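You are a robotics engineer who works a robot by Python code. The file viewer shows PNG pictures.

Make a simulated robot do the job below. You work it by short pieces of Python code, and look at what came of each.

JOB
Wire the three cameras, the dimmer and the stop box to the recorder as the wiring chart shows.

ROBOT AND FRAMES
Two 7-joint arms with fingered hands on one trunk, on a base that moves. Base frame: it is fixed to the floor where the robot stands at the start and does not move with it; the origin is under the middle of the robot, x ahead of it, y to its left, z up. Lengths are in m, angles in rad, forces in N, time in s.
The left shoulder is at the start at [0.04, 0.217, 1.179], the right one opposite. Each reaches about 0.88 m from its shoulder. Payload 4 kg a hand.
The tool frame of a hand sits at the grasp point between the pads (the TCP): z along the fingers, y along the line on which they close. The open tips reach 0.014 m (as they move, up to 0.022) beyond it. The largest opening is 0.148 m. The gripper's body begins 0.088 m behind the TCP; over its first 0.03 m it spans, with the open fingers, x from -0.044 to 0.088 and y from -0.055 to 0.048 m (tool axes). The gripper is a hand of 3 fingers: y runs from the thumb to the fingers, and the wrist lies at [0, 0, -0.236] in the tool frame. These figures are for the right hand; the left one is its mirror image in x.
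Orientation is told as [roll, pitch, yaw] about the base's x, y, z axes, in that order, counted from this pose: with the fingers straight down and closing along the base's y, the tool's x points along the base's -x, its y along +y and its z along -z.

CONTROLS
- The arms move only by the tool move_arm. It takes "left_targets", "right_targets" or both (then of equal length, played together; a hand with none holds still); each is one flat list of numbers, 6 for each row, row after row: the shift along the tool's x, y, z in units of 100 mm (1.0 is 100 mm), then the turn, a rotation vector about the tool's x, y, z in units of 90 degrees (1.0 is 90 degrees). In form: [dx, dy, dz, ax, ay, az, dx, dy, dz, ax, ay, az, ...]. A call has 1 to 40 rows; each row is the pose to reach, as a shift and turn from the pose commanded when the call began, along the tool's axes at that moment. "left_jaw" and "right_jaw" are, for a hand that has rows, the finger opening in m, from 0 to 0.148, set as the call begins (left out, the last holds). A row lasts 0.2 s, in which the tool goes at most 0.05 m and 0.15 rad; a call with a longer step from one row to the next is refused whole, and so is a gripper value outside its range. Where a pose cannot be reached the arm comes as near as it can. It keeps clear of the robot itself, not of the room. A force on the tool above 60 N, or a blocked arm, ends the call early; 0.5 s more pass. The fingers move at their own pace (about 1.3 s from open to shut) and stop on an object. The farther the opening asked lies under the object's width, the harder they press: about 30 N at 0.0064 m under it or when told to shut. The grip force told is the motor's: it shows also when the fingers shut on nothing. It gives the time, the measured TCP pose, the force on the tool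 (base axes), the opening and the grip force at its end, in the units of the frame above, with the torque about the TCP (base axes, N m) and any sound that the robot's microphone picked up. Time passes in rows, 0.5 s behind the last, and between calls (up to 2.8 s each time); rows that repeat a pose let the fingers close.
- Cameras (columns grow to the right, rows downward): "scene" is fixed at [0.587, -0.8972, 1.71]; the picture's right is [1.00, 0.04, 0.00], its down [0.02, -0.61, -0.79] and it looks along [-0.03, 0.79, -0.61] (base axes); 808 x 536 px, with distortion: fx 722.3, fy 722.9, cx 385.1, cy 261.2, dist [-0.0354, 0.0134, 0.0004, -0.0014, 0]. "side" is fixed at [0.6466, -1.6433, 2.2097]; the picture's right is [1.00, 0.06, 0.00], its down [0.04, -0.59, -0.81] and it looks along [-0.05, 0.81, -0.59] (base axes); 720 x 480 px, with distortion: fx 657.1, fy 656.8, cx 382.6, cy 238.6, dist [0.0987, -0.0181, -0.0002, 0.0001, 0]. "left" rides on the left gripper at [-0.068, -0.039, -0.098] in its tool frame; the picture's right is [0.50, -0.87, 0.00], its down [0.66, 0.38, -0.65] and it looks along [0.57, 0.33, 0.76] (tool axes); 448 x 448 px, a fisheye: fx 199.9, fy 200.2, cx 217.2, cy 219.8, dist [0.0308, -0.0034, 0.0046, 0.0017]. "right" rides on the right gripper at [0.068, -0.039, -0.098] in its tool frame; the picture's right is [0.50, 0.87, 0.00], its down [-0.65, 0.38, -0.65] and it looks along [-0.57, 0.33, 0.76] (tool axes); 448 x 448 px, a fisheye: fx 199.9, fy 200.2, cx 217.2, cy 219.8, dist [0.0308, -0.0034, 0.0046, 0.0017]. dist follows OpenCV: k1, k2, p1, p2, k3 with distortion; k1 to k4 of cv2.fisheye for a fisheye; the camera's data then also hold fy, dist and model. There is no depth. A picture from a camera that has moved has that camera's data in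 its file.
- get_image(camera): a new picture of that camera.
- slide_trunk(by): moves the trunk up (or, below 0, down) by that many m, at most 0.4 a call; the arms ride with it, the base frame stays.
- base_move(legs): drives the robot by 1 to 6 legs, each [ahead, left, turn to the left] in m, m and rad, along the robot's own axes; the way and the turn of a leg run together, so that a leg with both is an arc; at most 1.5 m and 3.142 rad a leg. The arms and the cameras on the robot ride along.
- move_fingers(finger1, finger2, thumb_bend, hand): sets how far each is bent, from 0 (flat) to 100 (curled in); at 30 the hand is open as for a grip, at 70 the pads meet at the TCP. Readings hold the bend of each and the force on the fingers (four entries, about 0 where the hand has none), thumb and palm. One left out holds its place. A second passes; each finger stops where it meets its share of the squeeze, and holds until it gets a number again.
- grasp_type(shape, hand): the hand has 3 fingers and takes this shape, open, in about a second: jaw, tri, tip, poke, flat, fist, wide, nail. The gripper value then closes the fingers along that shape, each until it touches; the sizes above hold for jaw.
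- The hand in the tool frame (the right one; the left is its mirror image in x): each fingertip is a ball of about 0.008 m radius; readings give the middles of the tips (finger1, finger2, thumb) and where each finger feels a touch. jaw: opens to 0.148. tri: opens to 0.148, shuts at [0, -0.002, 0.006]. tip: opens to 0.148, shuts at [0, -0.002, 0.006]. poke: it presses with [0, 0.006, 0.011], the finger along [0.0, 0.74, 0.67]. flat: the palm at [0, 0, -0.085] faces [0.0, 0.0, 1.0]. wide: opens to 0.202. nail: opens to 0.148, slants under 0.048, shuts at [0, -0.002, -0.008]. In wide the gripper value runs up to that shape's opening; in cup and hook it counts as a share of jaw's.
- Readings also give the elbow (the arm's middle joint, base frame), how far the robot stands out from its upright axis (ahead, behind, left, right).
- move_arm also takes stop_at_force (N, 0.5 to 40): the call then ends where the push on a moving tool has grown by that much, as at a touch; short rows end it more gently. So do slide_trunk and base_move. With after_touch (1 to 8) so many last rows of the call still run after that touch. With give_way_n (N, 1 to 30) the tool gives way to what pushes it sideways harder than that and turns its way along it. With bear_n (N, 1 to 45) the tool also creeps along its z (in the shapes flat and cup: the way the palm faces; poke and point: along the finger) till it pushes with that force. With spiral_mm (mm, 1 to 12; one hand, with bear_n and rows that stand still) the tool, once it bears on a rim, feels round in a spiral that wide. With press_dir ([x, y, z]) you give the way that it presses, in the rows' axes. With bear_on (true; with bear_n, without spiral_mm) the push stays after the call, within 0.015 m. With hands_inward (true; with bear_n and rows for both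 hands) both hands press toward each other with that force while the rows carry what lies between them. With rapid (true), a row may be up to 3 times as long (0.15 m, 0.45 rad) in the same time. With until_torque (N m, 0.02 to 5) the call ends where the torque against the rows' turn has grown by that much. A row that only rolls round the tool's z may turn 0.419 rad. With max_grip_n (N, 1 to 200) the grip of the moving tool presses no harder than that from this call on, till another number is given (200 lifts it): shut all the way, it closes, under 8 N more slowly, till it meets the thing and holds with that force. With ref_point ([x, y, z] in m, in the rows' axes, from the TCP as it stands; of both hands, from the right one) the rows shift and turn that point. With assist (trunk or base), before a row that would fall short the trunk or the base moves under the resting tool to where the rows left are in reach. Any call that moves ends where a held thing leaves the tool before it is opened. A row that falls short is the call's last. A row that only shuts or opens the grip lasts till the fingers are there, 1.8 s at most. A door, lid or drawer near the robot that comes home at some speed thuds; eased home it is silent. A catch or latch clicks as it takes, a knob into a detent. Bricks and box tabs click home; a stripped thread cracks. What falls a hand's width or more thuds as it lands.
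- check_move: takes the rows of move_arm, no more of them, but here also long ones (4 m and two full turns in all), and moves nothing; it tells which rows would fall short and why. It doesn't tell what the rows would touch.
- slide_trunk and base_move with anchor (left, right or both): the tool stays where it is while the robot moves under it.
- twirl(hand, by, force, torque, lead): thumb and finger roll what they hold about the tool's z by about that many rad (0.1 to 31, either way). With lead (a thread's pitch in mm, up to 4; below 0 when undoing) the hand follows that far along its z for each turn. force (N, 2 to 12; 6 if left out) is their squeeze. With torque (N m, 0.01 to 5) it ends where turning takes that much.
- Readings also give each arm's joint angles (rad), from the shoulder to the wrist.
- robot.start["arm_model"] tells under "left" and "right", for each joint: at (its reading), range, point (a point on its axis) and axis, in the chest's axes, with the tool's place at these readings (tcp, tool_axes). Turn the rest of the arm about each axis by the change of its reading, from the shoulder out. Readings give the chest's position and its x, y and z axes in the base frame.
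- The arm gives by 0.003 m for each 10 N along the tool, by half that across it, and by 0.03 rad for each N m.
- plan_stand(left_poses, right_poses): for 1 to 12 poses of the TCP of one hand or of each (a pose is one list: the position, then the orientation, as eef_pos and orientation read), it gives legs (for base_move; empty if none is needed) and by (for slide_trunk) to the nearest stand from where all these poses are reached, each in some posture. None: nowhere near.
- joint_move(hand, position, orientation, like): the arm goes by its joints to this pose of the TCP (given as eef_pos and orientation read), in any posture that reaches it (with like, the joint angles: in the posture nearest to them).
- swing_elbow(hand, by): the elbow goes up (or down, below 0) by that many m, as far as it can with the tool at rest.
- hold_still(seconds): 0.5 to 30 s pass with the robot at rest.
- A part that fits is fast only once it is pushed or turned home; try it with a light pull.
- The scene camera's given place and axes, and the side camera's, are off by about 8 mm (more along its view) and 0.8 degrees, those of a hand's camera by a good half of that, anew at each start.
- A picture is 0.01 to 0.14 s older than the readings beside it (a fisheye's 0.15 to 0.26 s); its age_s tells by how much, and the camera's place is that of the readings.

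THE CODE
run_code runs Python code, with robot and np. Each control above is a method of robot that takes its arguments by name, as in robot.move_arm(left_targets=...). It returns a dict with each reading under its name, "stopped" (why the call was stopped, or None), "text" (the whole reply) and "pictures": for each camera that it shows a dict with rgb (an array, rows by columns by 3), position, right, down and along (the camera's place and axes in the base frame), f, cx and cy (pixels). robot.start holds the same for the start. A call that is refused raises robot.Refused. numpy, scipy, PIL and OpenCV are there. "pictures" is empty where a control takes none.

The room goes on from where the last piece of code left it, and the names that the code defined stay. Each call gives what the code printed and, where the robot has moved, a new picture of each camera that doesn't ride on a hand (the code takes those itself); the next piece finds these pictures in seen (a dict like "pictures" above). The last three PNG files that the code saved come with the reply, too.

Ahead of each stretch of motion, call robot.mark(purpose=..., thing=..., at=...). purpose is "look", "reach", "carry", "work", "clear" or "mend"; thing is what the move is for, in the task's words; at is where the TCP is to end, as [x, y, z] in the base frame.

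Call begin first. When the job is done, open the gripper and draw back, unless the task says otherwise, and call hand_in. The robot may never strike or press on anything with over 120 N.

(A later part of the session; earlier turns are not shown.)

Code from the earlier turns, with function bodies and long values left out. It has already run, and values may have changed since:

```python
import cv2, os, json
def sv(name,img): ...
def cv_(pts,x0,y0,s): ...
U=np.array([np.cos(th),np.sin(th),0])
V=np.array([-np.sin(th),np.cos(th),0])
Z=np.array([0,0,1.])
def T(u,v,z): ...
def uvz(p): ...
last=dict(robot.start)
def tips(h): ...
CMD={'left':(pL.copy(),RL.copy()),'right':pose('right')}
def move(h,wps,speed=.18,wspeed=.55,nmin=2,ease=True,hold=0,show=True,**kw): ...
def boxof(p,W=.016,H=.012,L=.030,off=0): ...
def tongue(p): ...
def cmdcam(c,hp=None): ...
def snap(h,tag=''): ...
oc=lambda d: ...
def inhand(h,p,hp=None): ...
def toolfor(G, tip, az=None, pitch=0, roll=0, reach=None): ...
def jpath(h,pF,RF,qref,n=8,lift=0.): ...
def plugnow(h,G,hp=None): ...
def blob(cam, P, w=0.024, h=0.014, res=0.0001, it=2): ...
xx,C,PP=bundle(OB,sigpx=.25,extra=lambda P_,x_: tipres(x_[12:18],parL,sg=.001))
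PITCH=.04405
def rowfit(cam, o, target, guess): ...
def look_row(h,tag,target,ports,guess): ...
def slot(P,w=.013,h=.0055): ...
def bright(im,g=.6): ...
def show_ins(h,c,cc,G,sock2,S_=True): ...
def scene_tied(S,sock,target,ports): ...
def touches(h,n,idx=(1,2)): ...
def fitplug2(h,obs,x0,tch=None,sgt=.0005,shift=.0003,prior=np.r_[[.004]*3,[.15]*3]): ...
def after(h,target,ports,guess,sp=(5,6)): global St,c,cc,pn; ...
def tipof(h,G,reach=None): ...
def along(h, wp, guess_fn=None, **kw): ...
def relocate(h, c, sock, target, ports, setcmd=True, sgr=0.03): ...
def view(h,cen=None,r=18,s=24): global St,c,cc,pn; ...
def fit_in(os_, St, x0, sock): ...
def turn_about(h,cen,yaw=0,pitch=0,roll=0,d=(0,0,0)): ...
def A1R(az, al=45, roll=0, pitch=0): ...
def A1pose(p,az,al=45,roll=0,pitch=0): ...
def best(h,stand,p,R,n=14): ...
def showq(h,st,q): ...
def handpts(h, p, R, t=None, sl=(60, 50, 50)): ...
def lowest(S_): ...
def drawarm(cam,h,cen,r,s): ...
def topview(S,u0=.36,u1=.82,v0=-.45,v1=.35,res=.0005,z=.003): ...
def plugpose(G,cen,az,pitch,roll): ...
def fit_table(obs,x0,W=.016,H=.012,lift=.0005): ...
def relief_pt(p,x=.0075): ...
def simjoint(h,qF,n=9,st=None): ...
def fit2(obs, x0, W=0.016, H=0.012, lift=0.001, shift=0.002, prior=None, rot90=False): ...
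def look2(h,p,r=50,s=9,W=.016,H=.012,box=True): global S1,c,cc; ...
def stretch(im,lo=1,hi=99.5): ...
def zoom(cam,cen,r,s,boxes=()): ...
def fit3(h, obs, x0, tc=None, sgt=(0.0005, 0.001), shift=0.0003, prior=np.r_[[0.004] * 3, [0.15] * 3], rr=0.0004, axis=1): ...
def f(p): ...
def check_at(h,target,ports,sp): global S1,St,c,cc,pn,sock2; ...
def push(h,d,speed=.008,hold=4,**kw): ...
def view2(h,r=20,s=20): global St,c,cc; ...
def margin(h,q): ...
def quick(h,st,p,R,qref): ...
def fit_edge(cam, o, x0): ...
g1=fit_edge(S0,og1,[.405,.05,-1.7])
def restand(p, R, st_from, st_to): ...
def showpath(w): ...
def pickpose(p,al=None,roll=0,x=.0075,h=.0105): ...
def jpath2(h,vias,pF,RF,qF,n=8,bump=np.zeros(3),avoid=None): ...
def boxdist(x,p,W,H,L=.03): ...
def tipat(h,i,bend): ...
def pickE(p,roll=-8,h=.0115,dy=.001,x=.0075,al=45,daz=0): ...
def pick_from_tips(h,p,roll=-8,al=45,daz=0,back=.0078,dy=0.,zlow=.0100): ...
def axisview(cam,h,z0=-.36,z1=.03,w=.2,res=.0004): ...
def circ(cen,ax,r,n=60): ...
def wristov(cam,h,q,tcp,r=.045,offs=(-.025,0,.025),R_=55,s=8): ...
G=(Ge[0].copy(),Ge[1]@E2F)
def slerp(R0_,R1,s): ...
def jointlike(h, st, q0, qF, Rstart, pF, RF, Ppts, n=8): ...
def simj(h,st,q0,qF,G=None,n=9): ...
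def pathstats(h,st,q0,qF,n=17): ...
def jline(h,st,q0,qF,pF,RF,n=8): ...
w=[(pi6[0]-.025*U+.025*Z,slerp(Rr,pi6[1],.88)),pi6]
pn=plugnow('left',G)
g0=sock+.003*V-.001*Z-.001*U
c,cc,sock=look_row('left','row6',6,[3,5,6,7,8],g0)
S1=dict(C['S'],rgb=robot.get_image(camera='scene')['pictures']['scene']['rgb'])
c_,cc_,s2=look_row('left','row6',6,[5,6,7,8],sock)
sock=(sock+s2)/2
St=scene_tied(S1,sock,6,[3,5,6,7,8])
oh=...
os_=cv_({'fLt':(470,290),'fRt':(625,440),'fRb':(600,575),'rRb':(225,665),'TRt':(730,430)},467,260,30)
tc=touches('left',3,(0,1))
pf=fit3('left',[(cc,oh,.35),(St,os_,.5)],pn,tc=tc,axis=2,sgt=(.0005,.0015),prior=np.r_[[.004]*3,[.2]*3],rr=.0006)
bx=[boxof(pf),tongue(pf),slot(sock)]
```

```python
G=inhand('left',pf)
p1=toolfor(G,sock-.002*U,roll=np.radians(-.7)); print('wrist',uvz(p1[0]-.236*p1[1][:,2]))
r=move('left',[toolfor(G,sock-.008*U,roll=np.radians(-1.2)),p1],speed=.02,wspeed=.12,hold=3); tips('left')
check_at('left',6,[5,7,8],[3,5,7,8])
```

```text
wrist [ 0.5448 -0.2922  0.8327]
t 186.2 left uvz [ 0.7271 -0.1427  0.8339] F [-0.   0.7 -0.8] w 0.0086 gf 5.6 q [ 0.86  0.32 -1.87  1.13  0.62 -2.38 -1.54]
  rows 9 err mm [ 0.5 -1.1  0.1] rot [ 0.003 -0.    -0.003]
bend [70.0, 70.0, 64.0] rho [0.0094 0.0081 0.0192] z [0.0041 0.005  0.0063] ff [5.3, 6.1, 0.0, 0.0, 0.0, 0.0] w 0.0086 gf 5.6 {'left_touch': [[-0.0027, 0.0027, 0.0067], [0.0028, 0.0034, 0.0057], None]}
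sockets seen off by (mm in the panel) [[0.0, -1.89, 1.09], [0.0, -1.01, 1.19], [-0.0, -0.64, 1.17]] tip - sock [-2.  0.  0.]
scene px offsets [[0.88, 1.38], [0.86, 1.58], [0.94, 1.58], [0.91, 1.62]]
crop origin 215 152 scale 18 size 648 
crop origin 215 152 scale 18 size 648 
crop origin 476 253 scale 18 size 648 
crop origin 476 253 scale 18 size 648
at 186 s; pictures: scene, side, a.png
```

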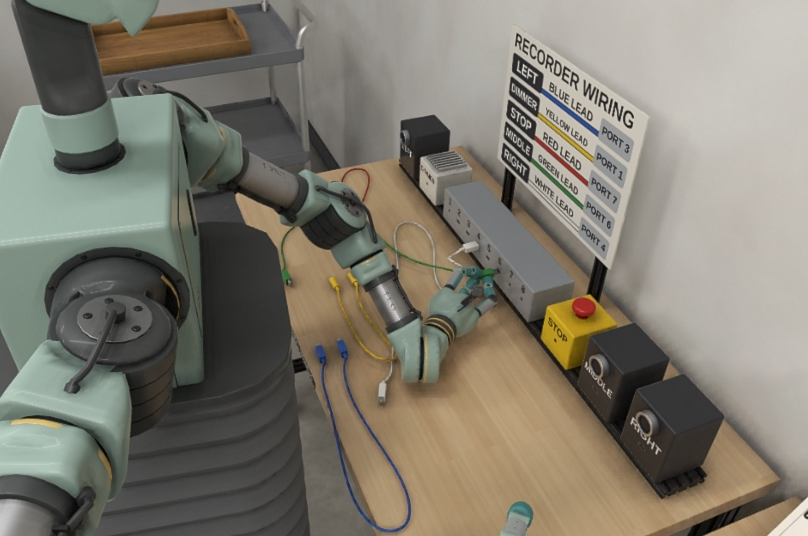

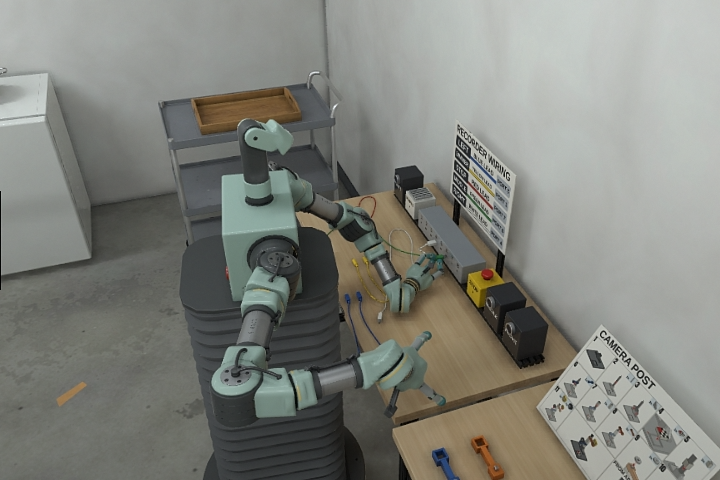

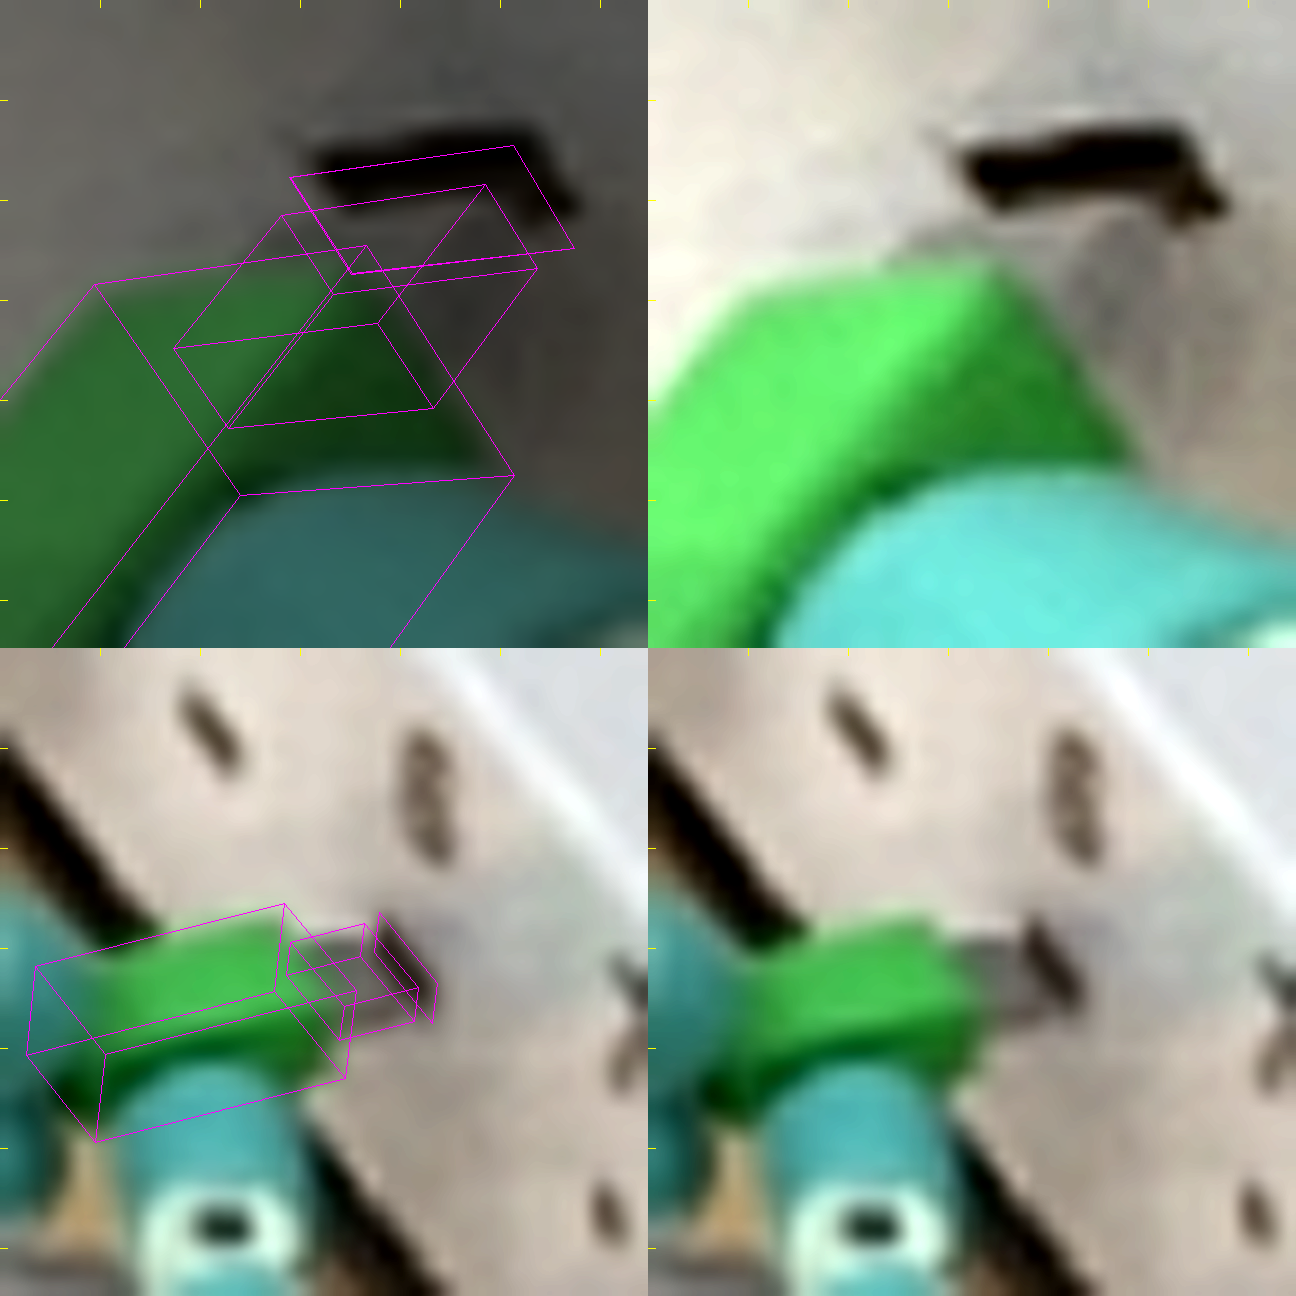

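```python
c,cc,s3=look_row('left','row6',6,[5,7,8],sock+.001*U)
c,cc,s4=look_row('left','row6',6,[3,5,7,8],sock+.001*U)
sock=(s3+s4)/2
St=scene_tied(S1,sock,6,[3,5,7,8])
print('tip - sock',(uvz(tipof('left',G)-sock)*1000).round(2))
pn=plugnow('left',G); bx=[boxof(pn),tongue(pn),slot(sock)]
sv('a.png',np.vstack([np.hstack([zoom(cc,pn[:3]+.005*U,30,14,bx),zoom(cc,pn[:3]+.005*U,30,14)]),np.hstack([zoom(St,pn[:3]+.01*U,15,28,bx),zoom(St,pn[:3]+.01*U,15,28)])]))
```

```text
socket [ 0.7792 -0.1347  0.8345] dir [ 0.0008 -0.001 ] rms 0.18 sd mm [0.12 0.15 0.12]
socket [ 0.7792 -0.1348  0.8345] dir [ 0.0032 -0.004 ] rms 0.80 sd mm [0.12 0.15 0.11]
scene px offsets [[0.38, 1.54], [0.33, 1.74], [0.38, 1.74], [0.33, 1.78]]
tip - sock [-2.84  0.53 -0.55]
crop origin 194 152 scale 14 size 840 
crop origin 194 152 scale 14 size 840 
crop origin 475 257 scale 28 size 840 
crop origin 475 257 scale 28 size 840
at 186 s; pictures: a.png
```

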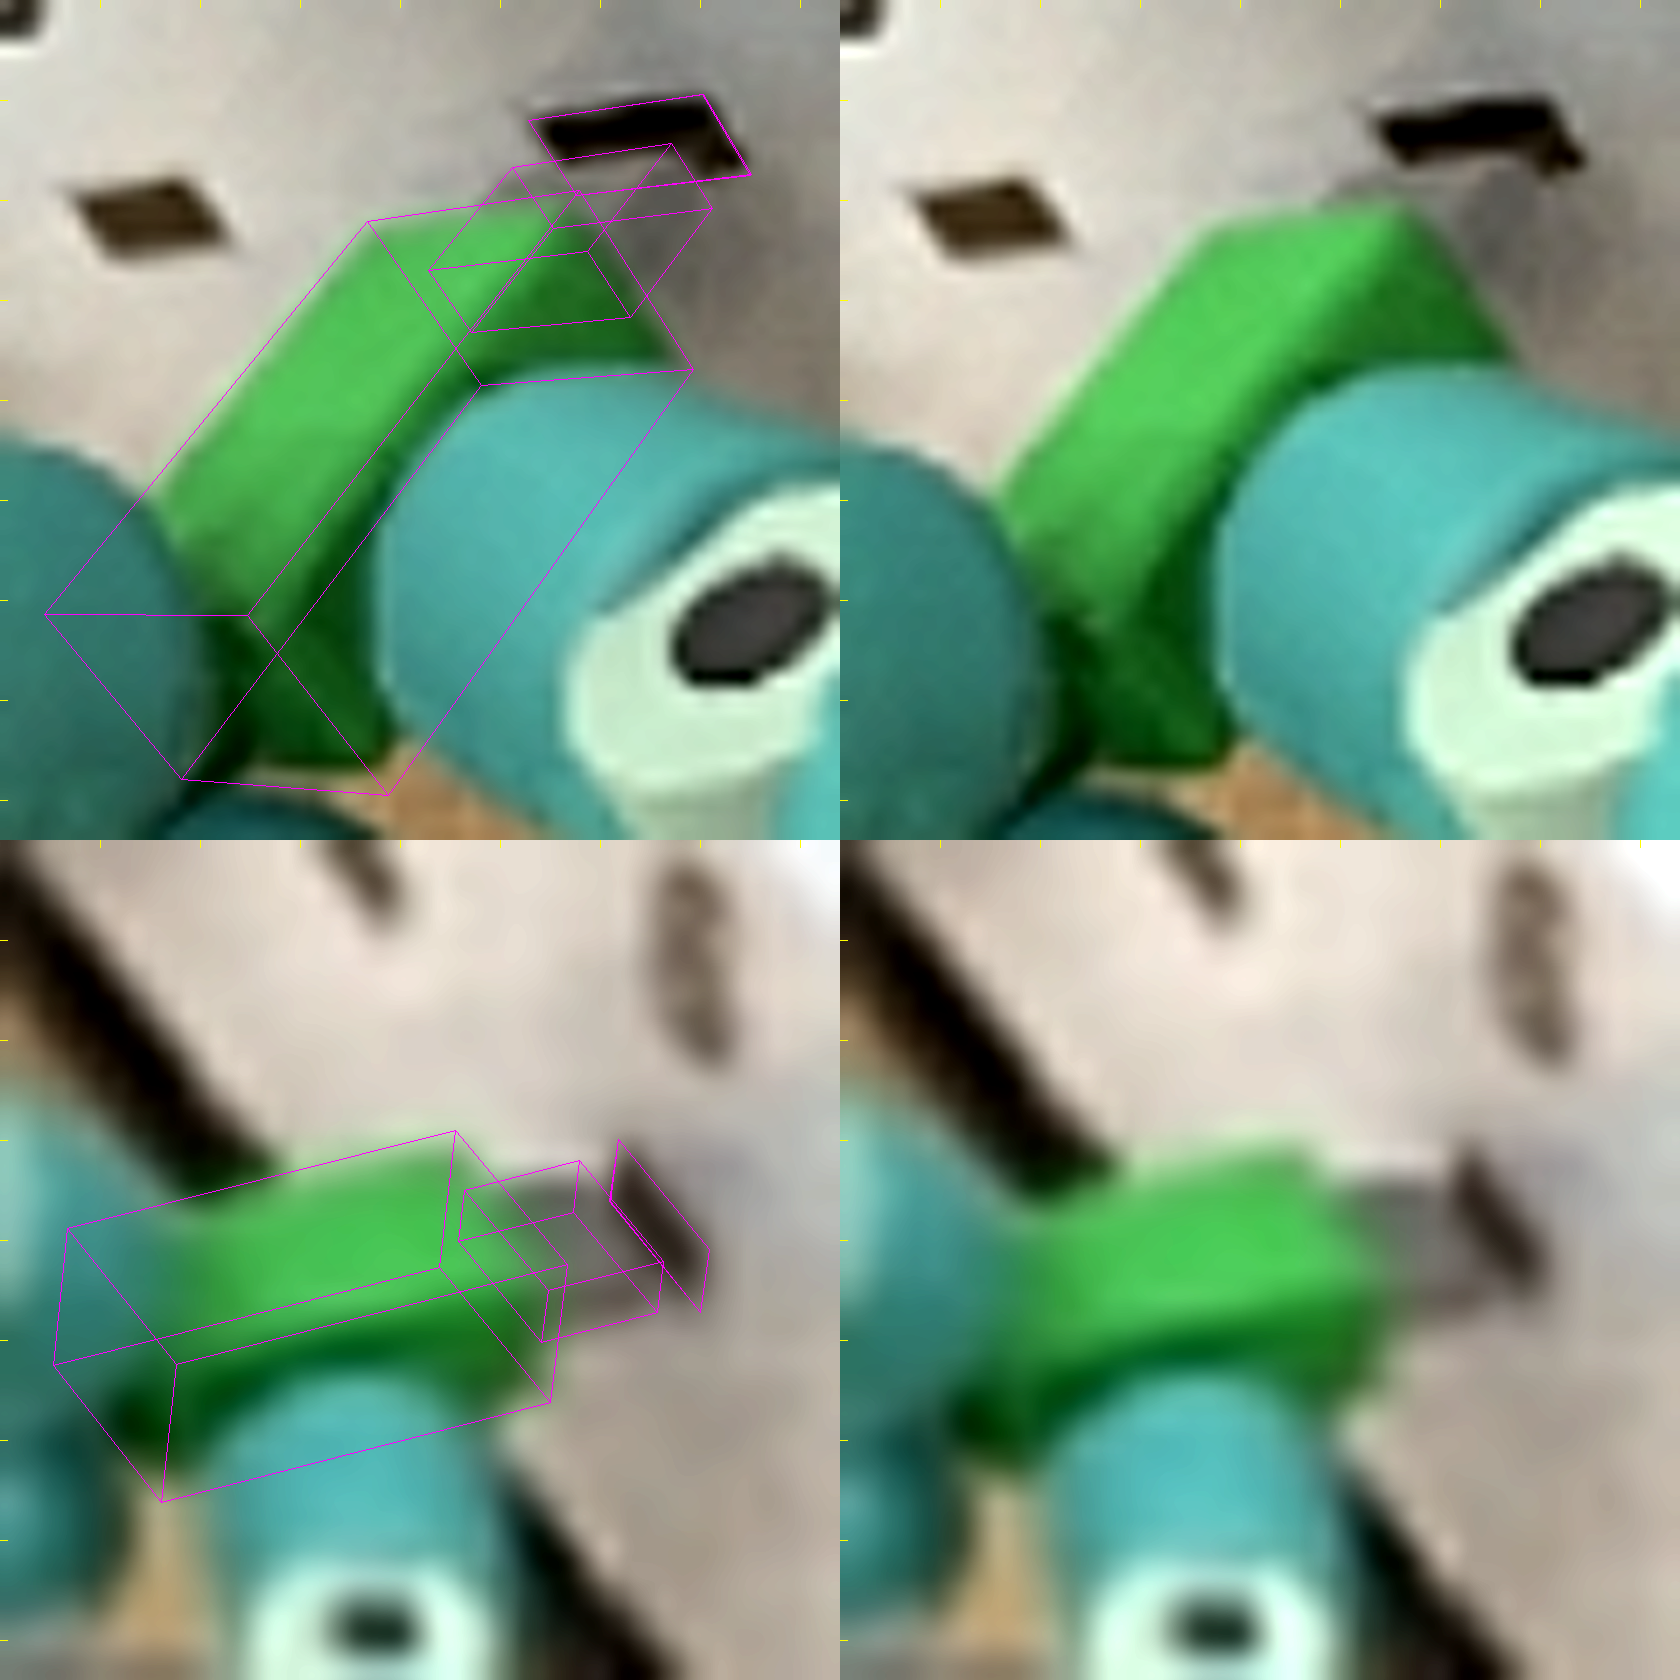

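```python
robot.mark(purpose='work',thing='green lead plug into recorder port 6',at=[float(a) for a in toolfor(G,sock+.009*U)[0]])
rl=np.radians(-.7)
r=move('left',[toolfor(G,sock-.0018*U+.0001*Z,roll=rl),toolfor(G,sock+.004*U+.0001*Z,roll=rl)],speed=.005,ease=False,stop_at_force=3)
tips('left'); print(last['left_fingertips'],uvz(last['left_torque']).round(3))
print('tip - sock',(uvz(tipof('left',G)-sock)*1000).round(2))
view2('left')
```

```text
t 188.1 left uvz [ 0.7315 -0.1418  0.8341] F [-3.6 -0.4 -0.6] w 0.0089 gf 5.8 q [ 0.87  0.32 -1.88  1.11  0.62 -2.35 -1.55]
  rows 8 err mm [-1.9  0.4 -0.3] rot [ 0.001 -0.002 -0.   ]
bend [70.0, 70.0, 64.0] rho [0.01   0.0087 0.0192] z [0.0051 0.0044 0.0063] ff [5.7, 7.0, 0.0, 0.0, 0.0, 0.1] w 0.0089 gf 5.8 {'left_touch': [[-0.0026, 0.0046, 0.0066], [0.0028, 0.0037, 0.0064], None]}
[[-0.0092, 0.004, 0.0051], [0.0081, 0.0032, 0.0044], [-0.0005, -0.0192, 0.0063]] [-0.022 -0.001  0.03 ]
tip - sock [4.  0.  0.1]
crop origin 198 147 scale 13 size 780 
crop origin 469 253 scale 20 size 800
at 188 s; pictures: scene, side, a.png
```

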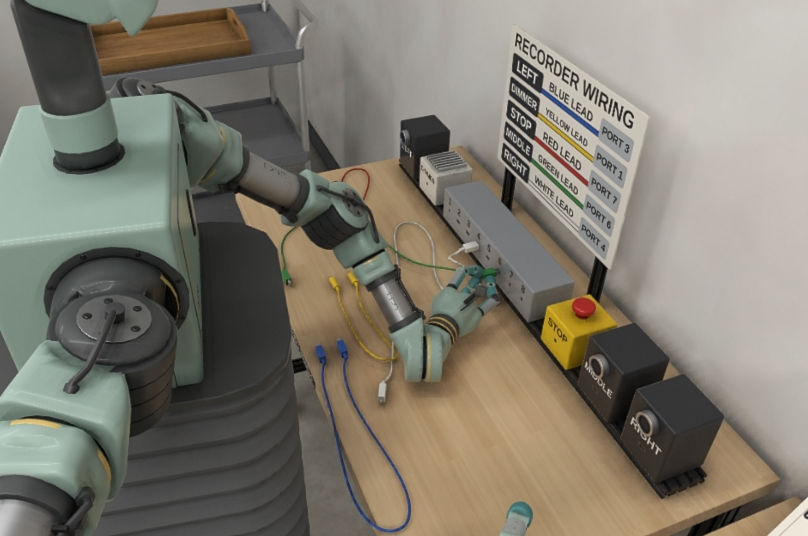

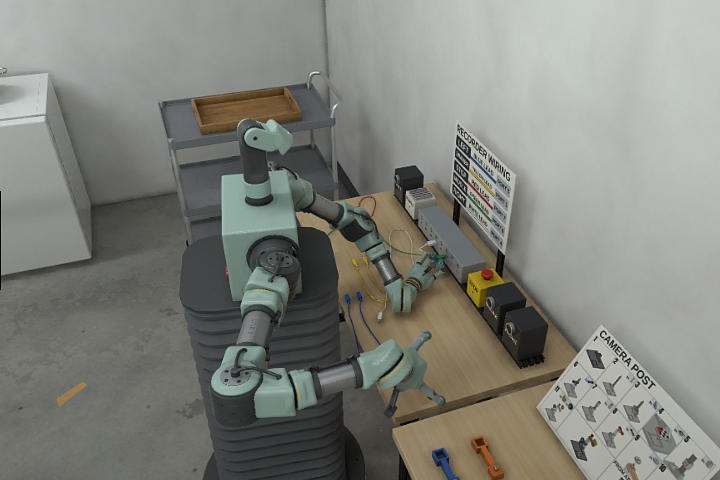

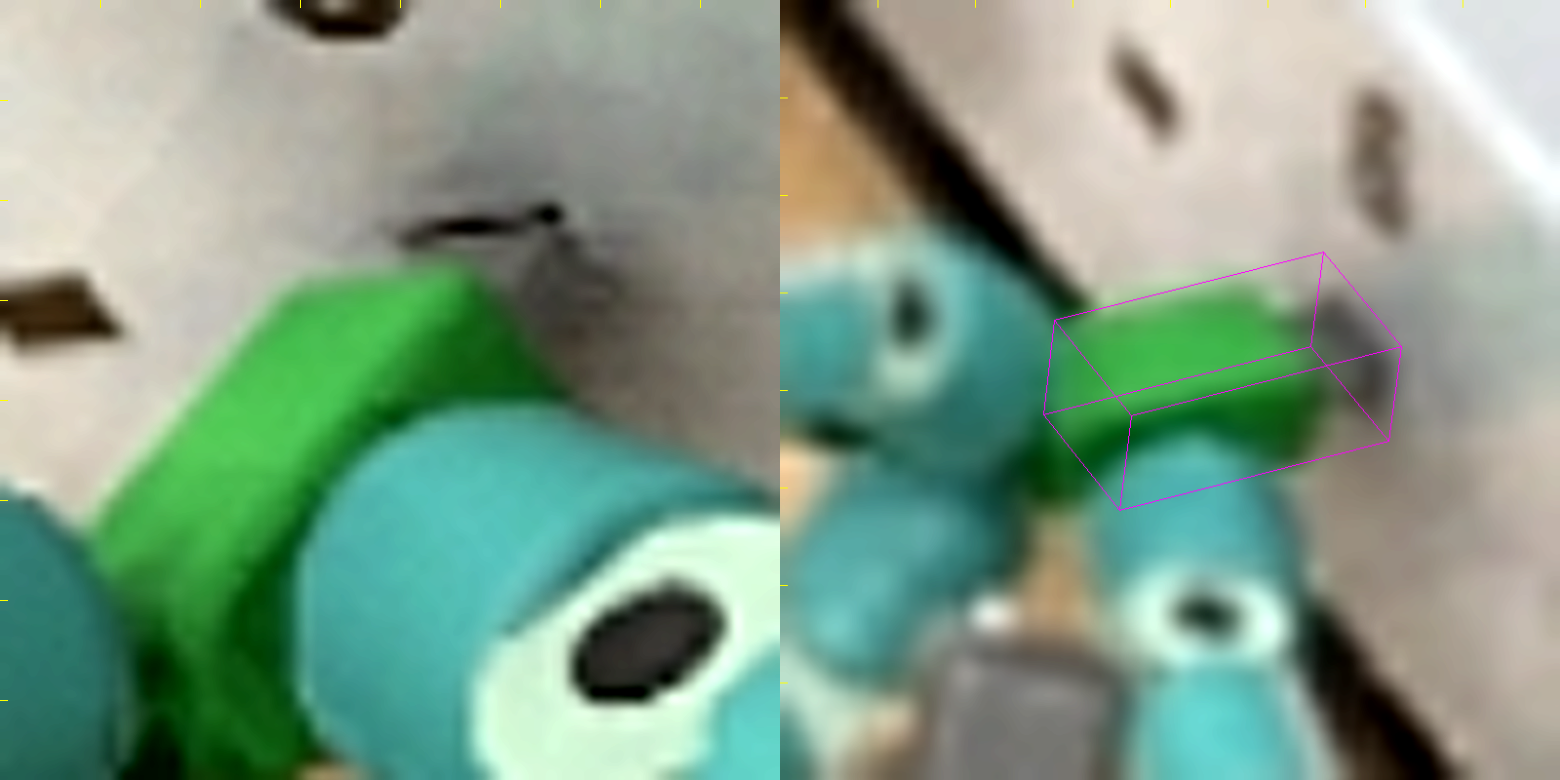

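```python
r=push('left',(8,-2.4,0.2),hold=3); view2('left')
```

```text
t 190.0 left uvz [ 0.7383 -0.1447  0.8347] F [-10.7   0.7  -0.7] w 0.0119 gf 7.9 q [ 0.88  0.3  -1.89  1.07  0.62 -2.31 -1.57]
  rows 9 err mm [-3.  -0.1  0.1] rot [0.001 0.005 0.002]
bend [69.0, 69.0, 64.0] rho [0.0108 0.0111 0.0192] z [0.0055 0.0047 0.0063] ff [7.8, 8.8, 0.0, 0.0, 0.0, 0.1] w 0.0119 gf 7.9 {'left_touch': [[-0.0043, 0.0067, 0.0078], [0.0037, 0.0072, 0.0077], None]}
torque [-0.013 -0.005  0.12 ] [[-0.0083, 0.0069, 0.0055], [0.0089, 0.0066, 0.0047], [-0.0005, -0.0192, 0.0063]]
crop origin 198 147 scale 13 size 780 
crop origin 469 253 scale 20 size 800
at 190 s; pictures: scene, side, a.png
```

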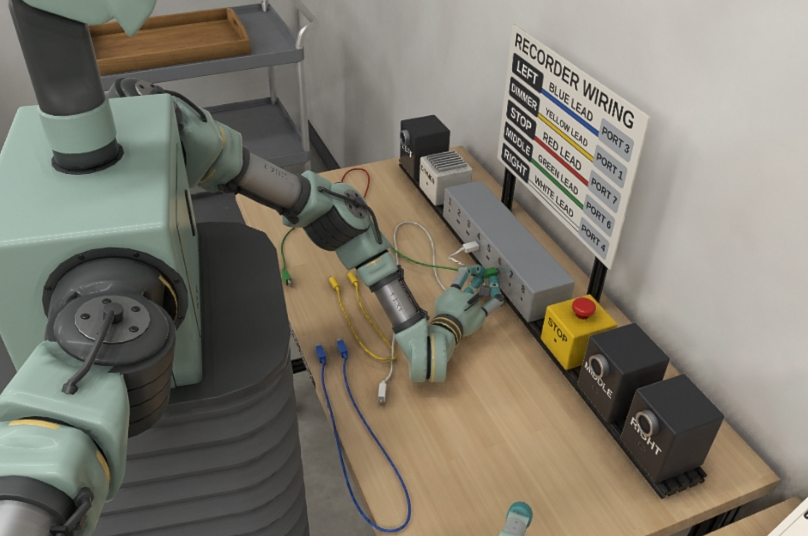

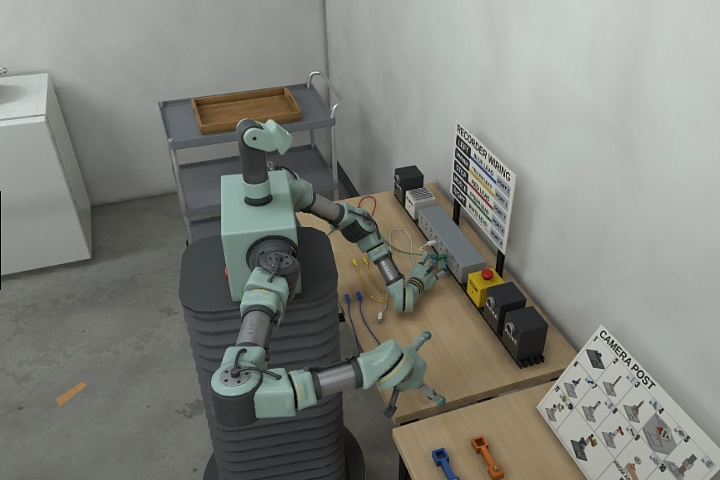

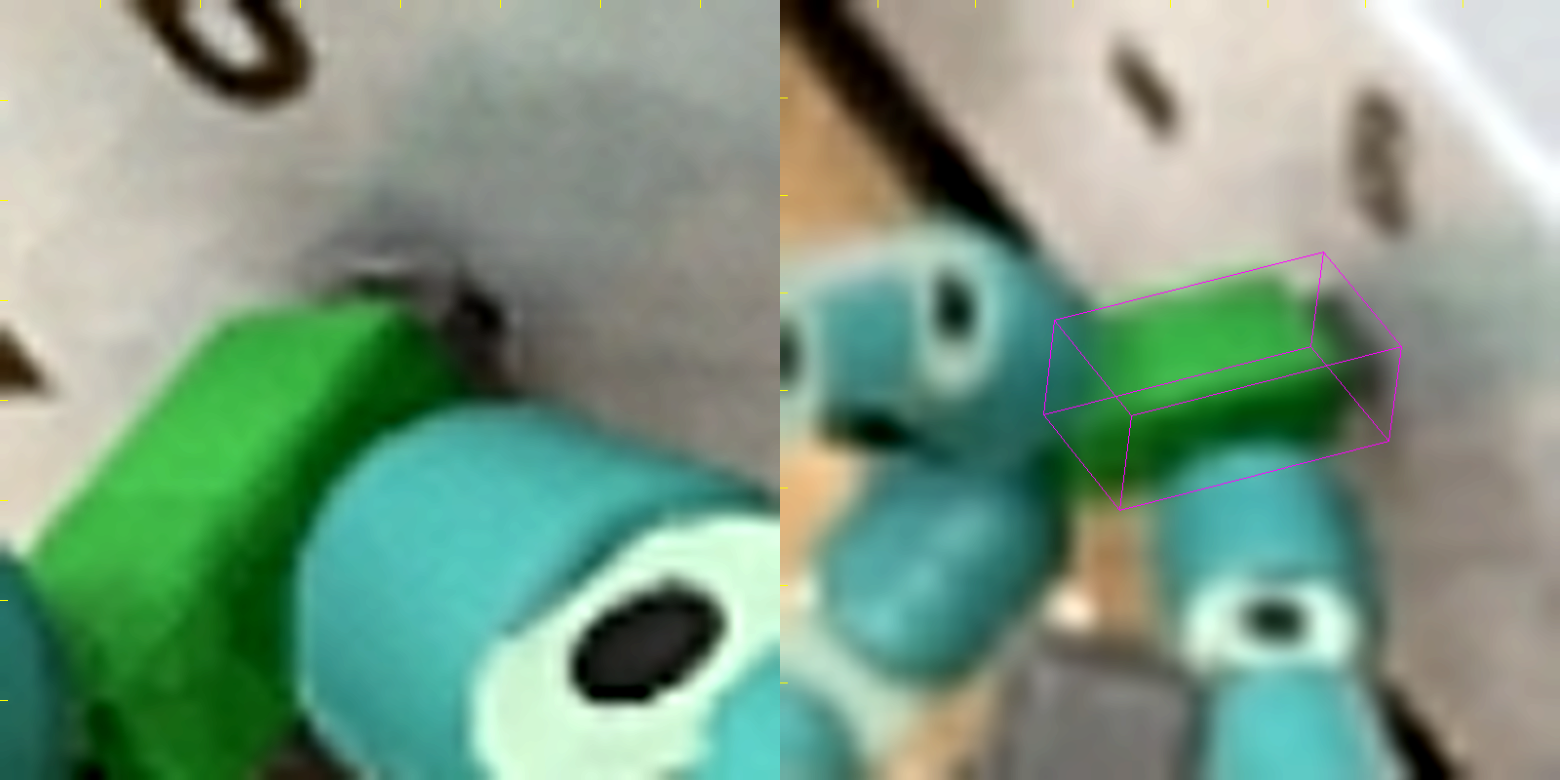

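```python
r=push('left',(12,-2.6,0.1),hold=3); view2('left')
```

```text
t 192.3 left uvz [ 0.7457 -0.1485  0.8328] F [-21.2  -1.6   0.8] w 0.0161 gf 14.2 q [ 0.9   0.26 -1.94  1.    0.65 -2.25 -1.58]
  rows 11 err mm [-7.7 -1.4 -1.9] rot [-0.     0.005  0.011]
bend [67.0, 68.0, 64.0] rho [0.0148 0.0132 0.0192] z [0.0059 0.0058 0.0063] ff [14.4, 12.8, 0.0, 0.0, 0.0, 0.1] w 0.0161 gf 14.2 {'left_touch': [[-0.0057, 0.0123, 0.0117], [0.0049, 0.011, 0.0121], None]}
torque [ 0.046 -0.02   0.38 ] [[-0.0093, 0.0115, 0.0059], [0.0082, 0.0103, 0.0058], [-0.0005, -0.0192, 0.0063]]
crop origin 198 147 scale 13 size 780 
crop origin 469 253 scale 20 size 800
at 192 s; pictures: scene, side, a.png
```

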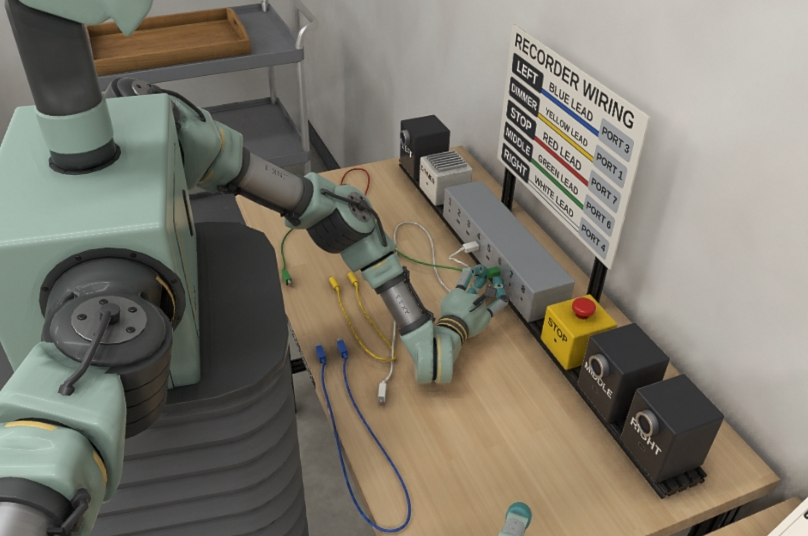

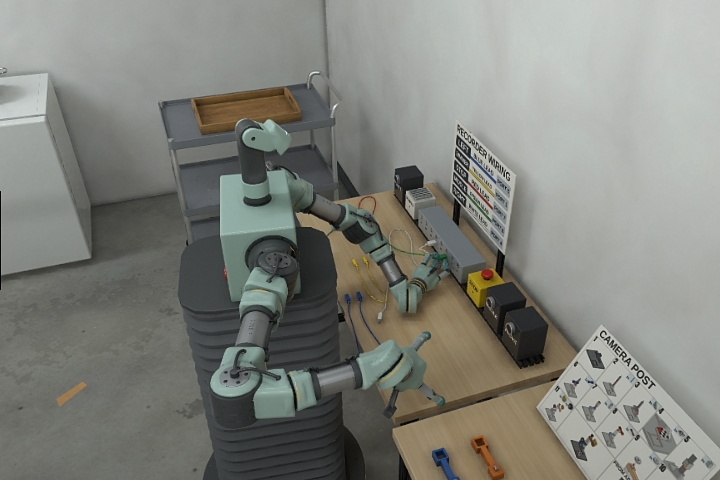

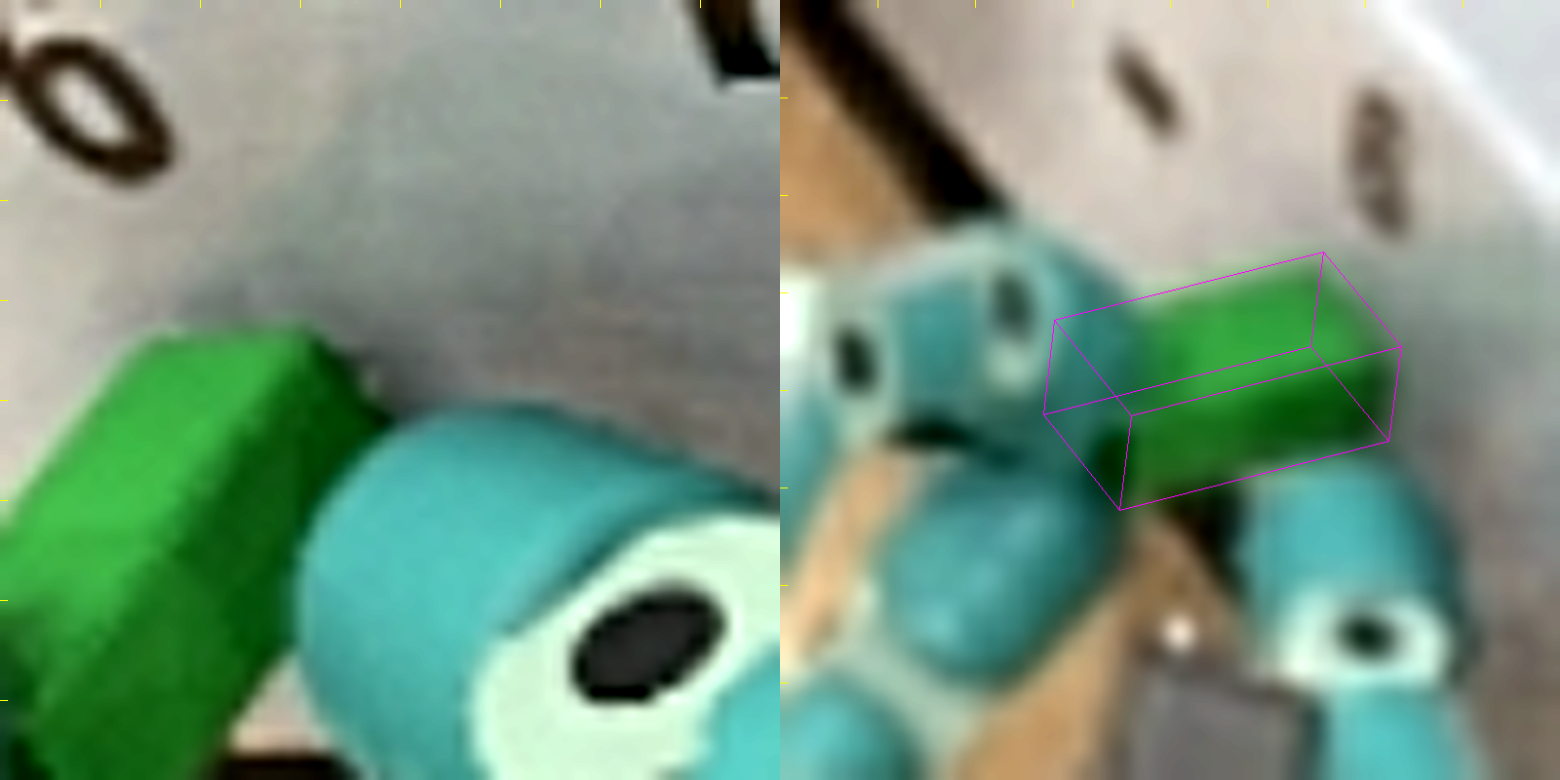

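```python
r=push('left',(-17.5,5.6,-0.2),speed=.02,hold=3); view2('left')
```

```text
t 194.0 left uvz [ 0.7385 -0.1419  0.8355] F [ 4.7 -1.2 -1.9] w 0.0085 gf 4.8 q [ 0.89  0.31 -1.91  1.09  0.64 -2.33 -1.55]
  rows 8 err mm [ 2.7 -0.4  1. ] rot [ 0.002 -0.003 -0.004]
bend [70.0, 70.0, 64.0] rho [0.0095 0.0095 0.0192] z [0.0046 0.0045 0.0063] ff [3.9, 5.3, 0.0, 0.1, 0.1, 0.0] w 0.0085 gf 4.8 {'left_touch': [[-0.0022, 0.0046, 0.0068], [0.0044, 0.004, 0.0066], None]}
torque [ 0.004  0.009 -0.05 ] [[-0.0087, 0.0038, 0.0046], [0.0089, 0.0033, 0.0045], [-0.0005, -0.0192, 0.0063]]
crop origin 198 147 scale 13 size 780 
crop origin 469 253 scale 20 size 800
at 194 s; pictures: scene, side, a.png
```

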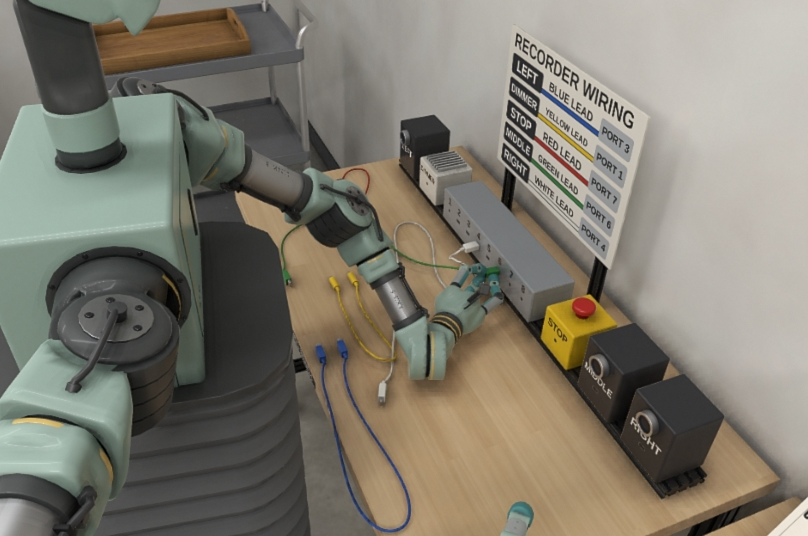

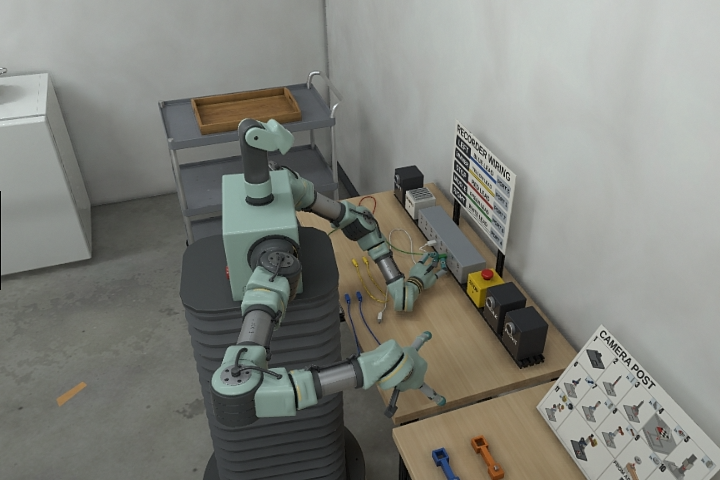

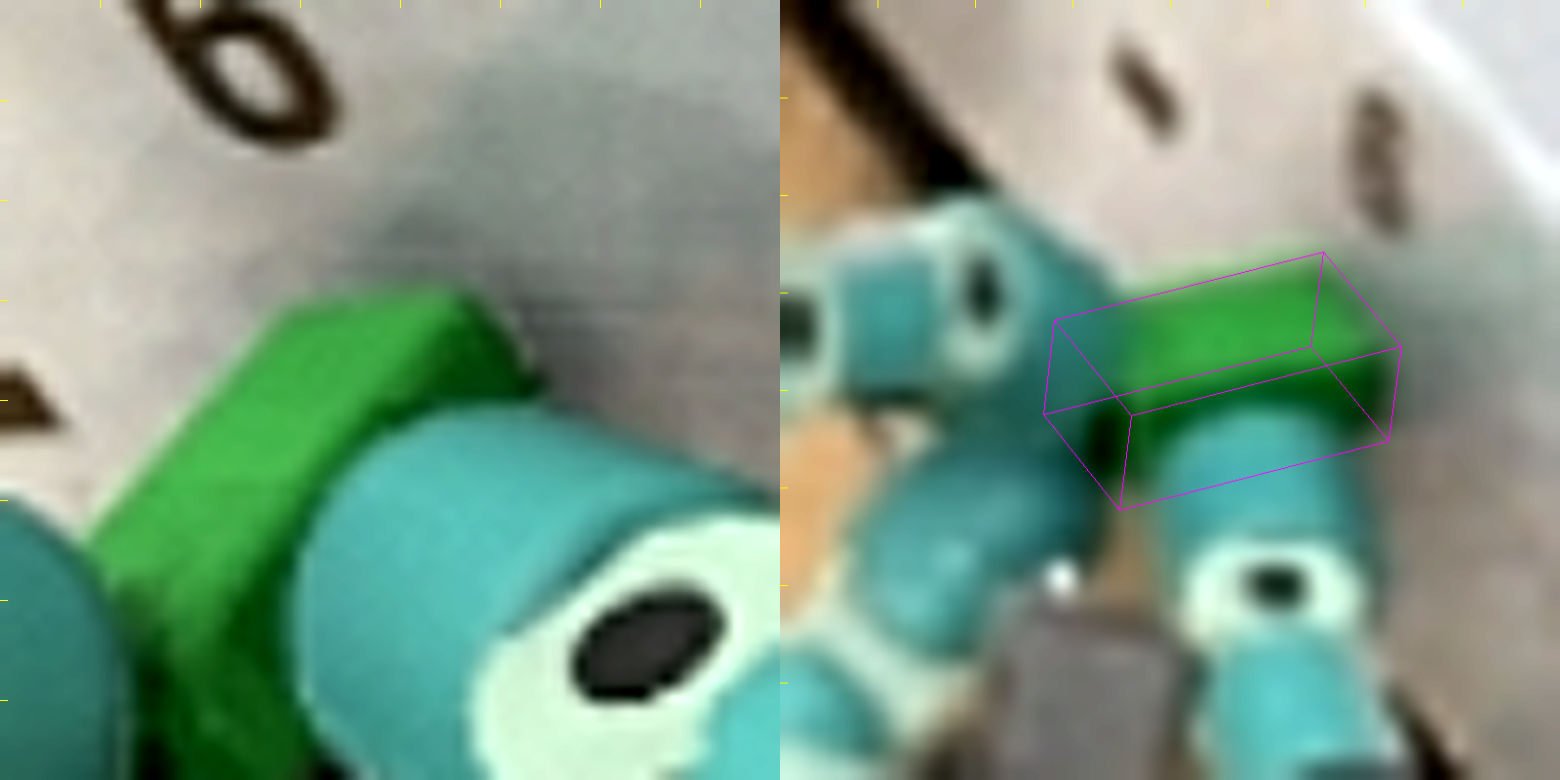

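```python
pt,Rt=CMD['left']
w=[(pt+T(-.004,-.014,0.),Rt),(pt+T(-.018,-.032,.012),Rt),(pt+T(-.06,-.04,.06),slerp(Rt,A1R(-90,45,-8),.12))]
robot.mark(purpose='clear',thing='green lead plug in port 6',at=[float(a) for a in w[-1][0]])
r=move('left',[(pt+.002*U,Rt)],nmin=2,ease=False,left_jaw=.026,show=False); tips('left')
if max(last['left_finger forces'])<1:
    r=move('left',w,speed=.07,wspeed=.4); tips('left')
S1=dict(C['S'],rgb=robot.get_image(camera='scene')['pictures']['scene']['rgb'])
sv('a.png',np.hstack([zoom(S1,g1[:3],20,22,[boxof(g1,.012,.016)]),zoom(S1,g1[:3],20,22)]))
sv('b.png',topview(S1,v0=-.65,v1=.42,res=.0007))
```

```text
bend [62.0, 62.0, 63.0] rho [0.0222 0.0219 0.0214] z [0.0058 0.0067 0.0067] ff [0.0, 0.1, 0.0, 0.0, 0.0, 0.1] w 0.0267 gf 0.0 {'left_touch': [[-0.0022, 0.0046, 0.0068], [0.0044, 0.004, 0.0066], None]}
t 197.1 left uvz [ 0.6766 -0.1809  0.8944] F [-0.5  0.3  0.3] w 0.0266 gf 0.0 q [ 0.83  0.51 -1.64  1.77  0.77 -2.69 -1.61]
  rows 8 err mm [ 0.7  0.7 -0.1] rot [ 0.003 -0.001 -0.001]
bend [63.0, 63.0, 63.0] rho [0.0222 0.0219 0.0214] z [0.0058 0.0067 0.0067] ff [0.0, 0.0, 0.0, 0.1, 0.0, 0.1] w 0.0266 gf 0.0 {'left_touch': [[-0.0022, 0.0046, 0.0068], [0.0044, 0.004, 0.0066], None]}
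crop origin 265 255 scale 22 size 880 
crop origin 265 255 scale 22 size 880
at 197 s; pictures: scene, side, a.png, b.png
```

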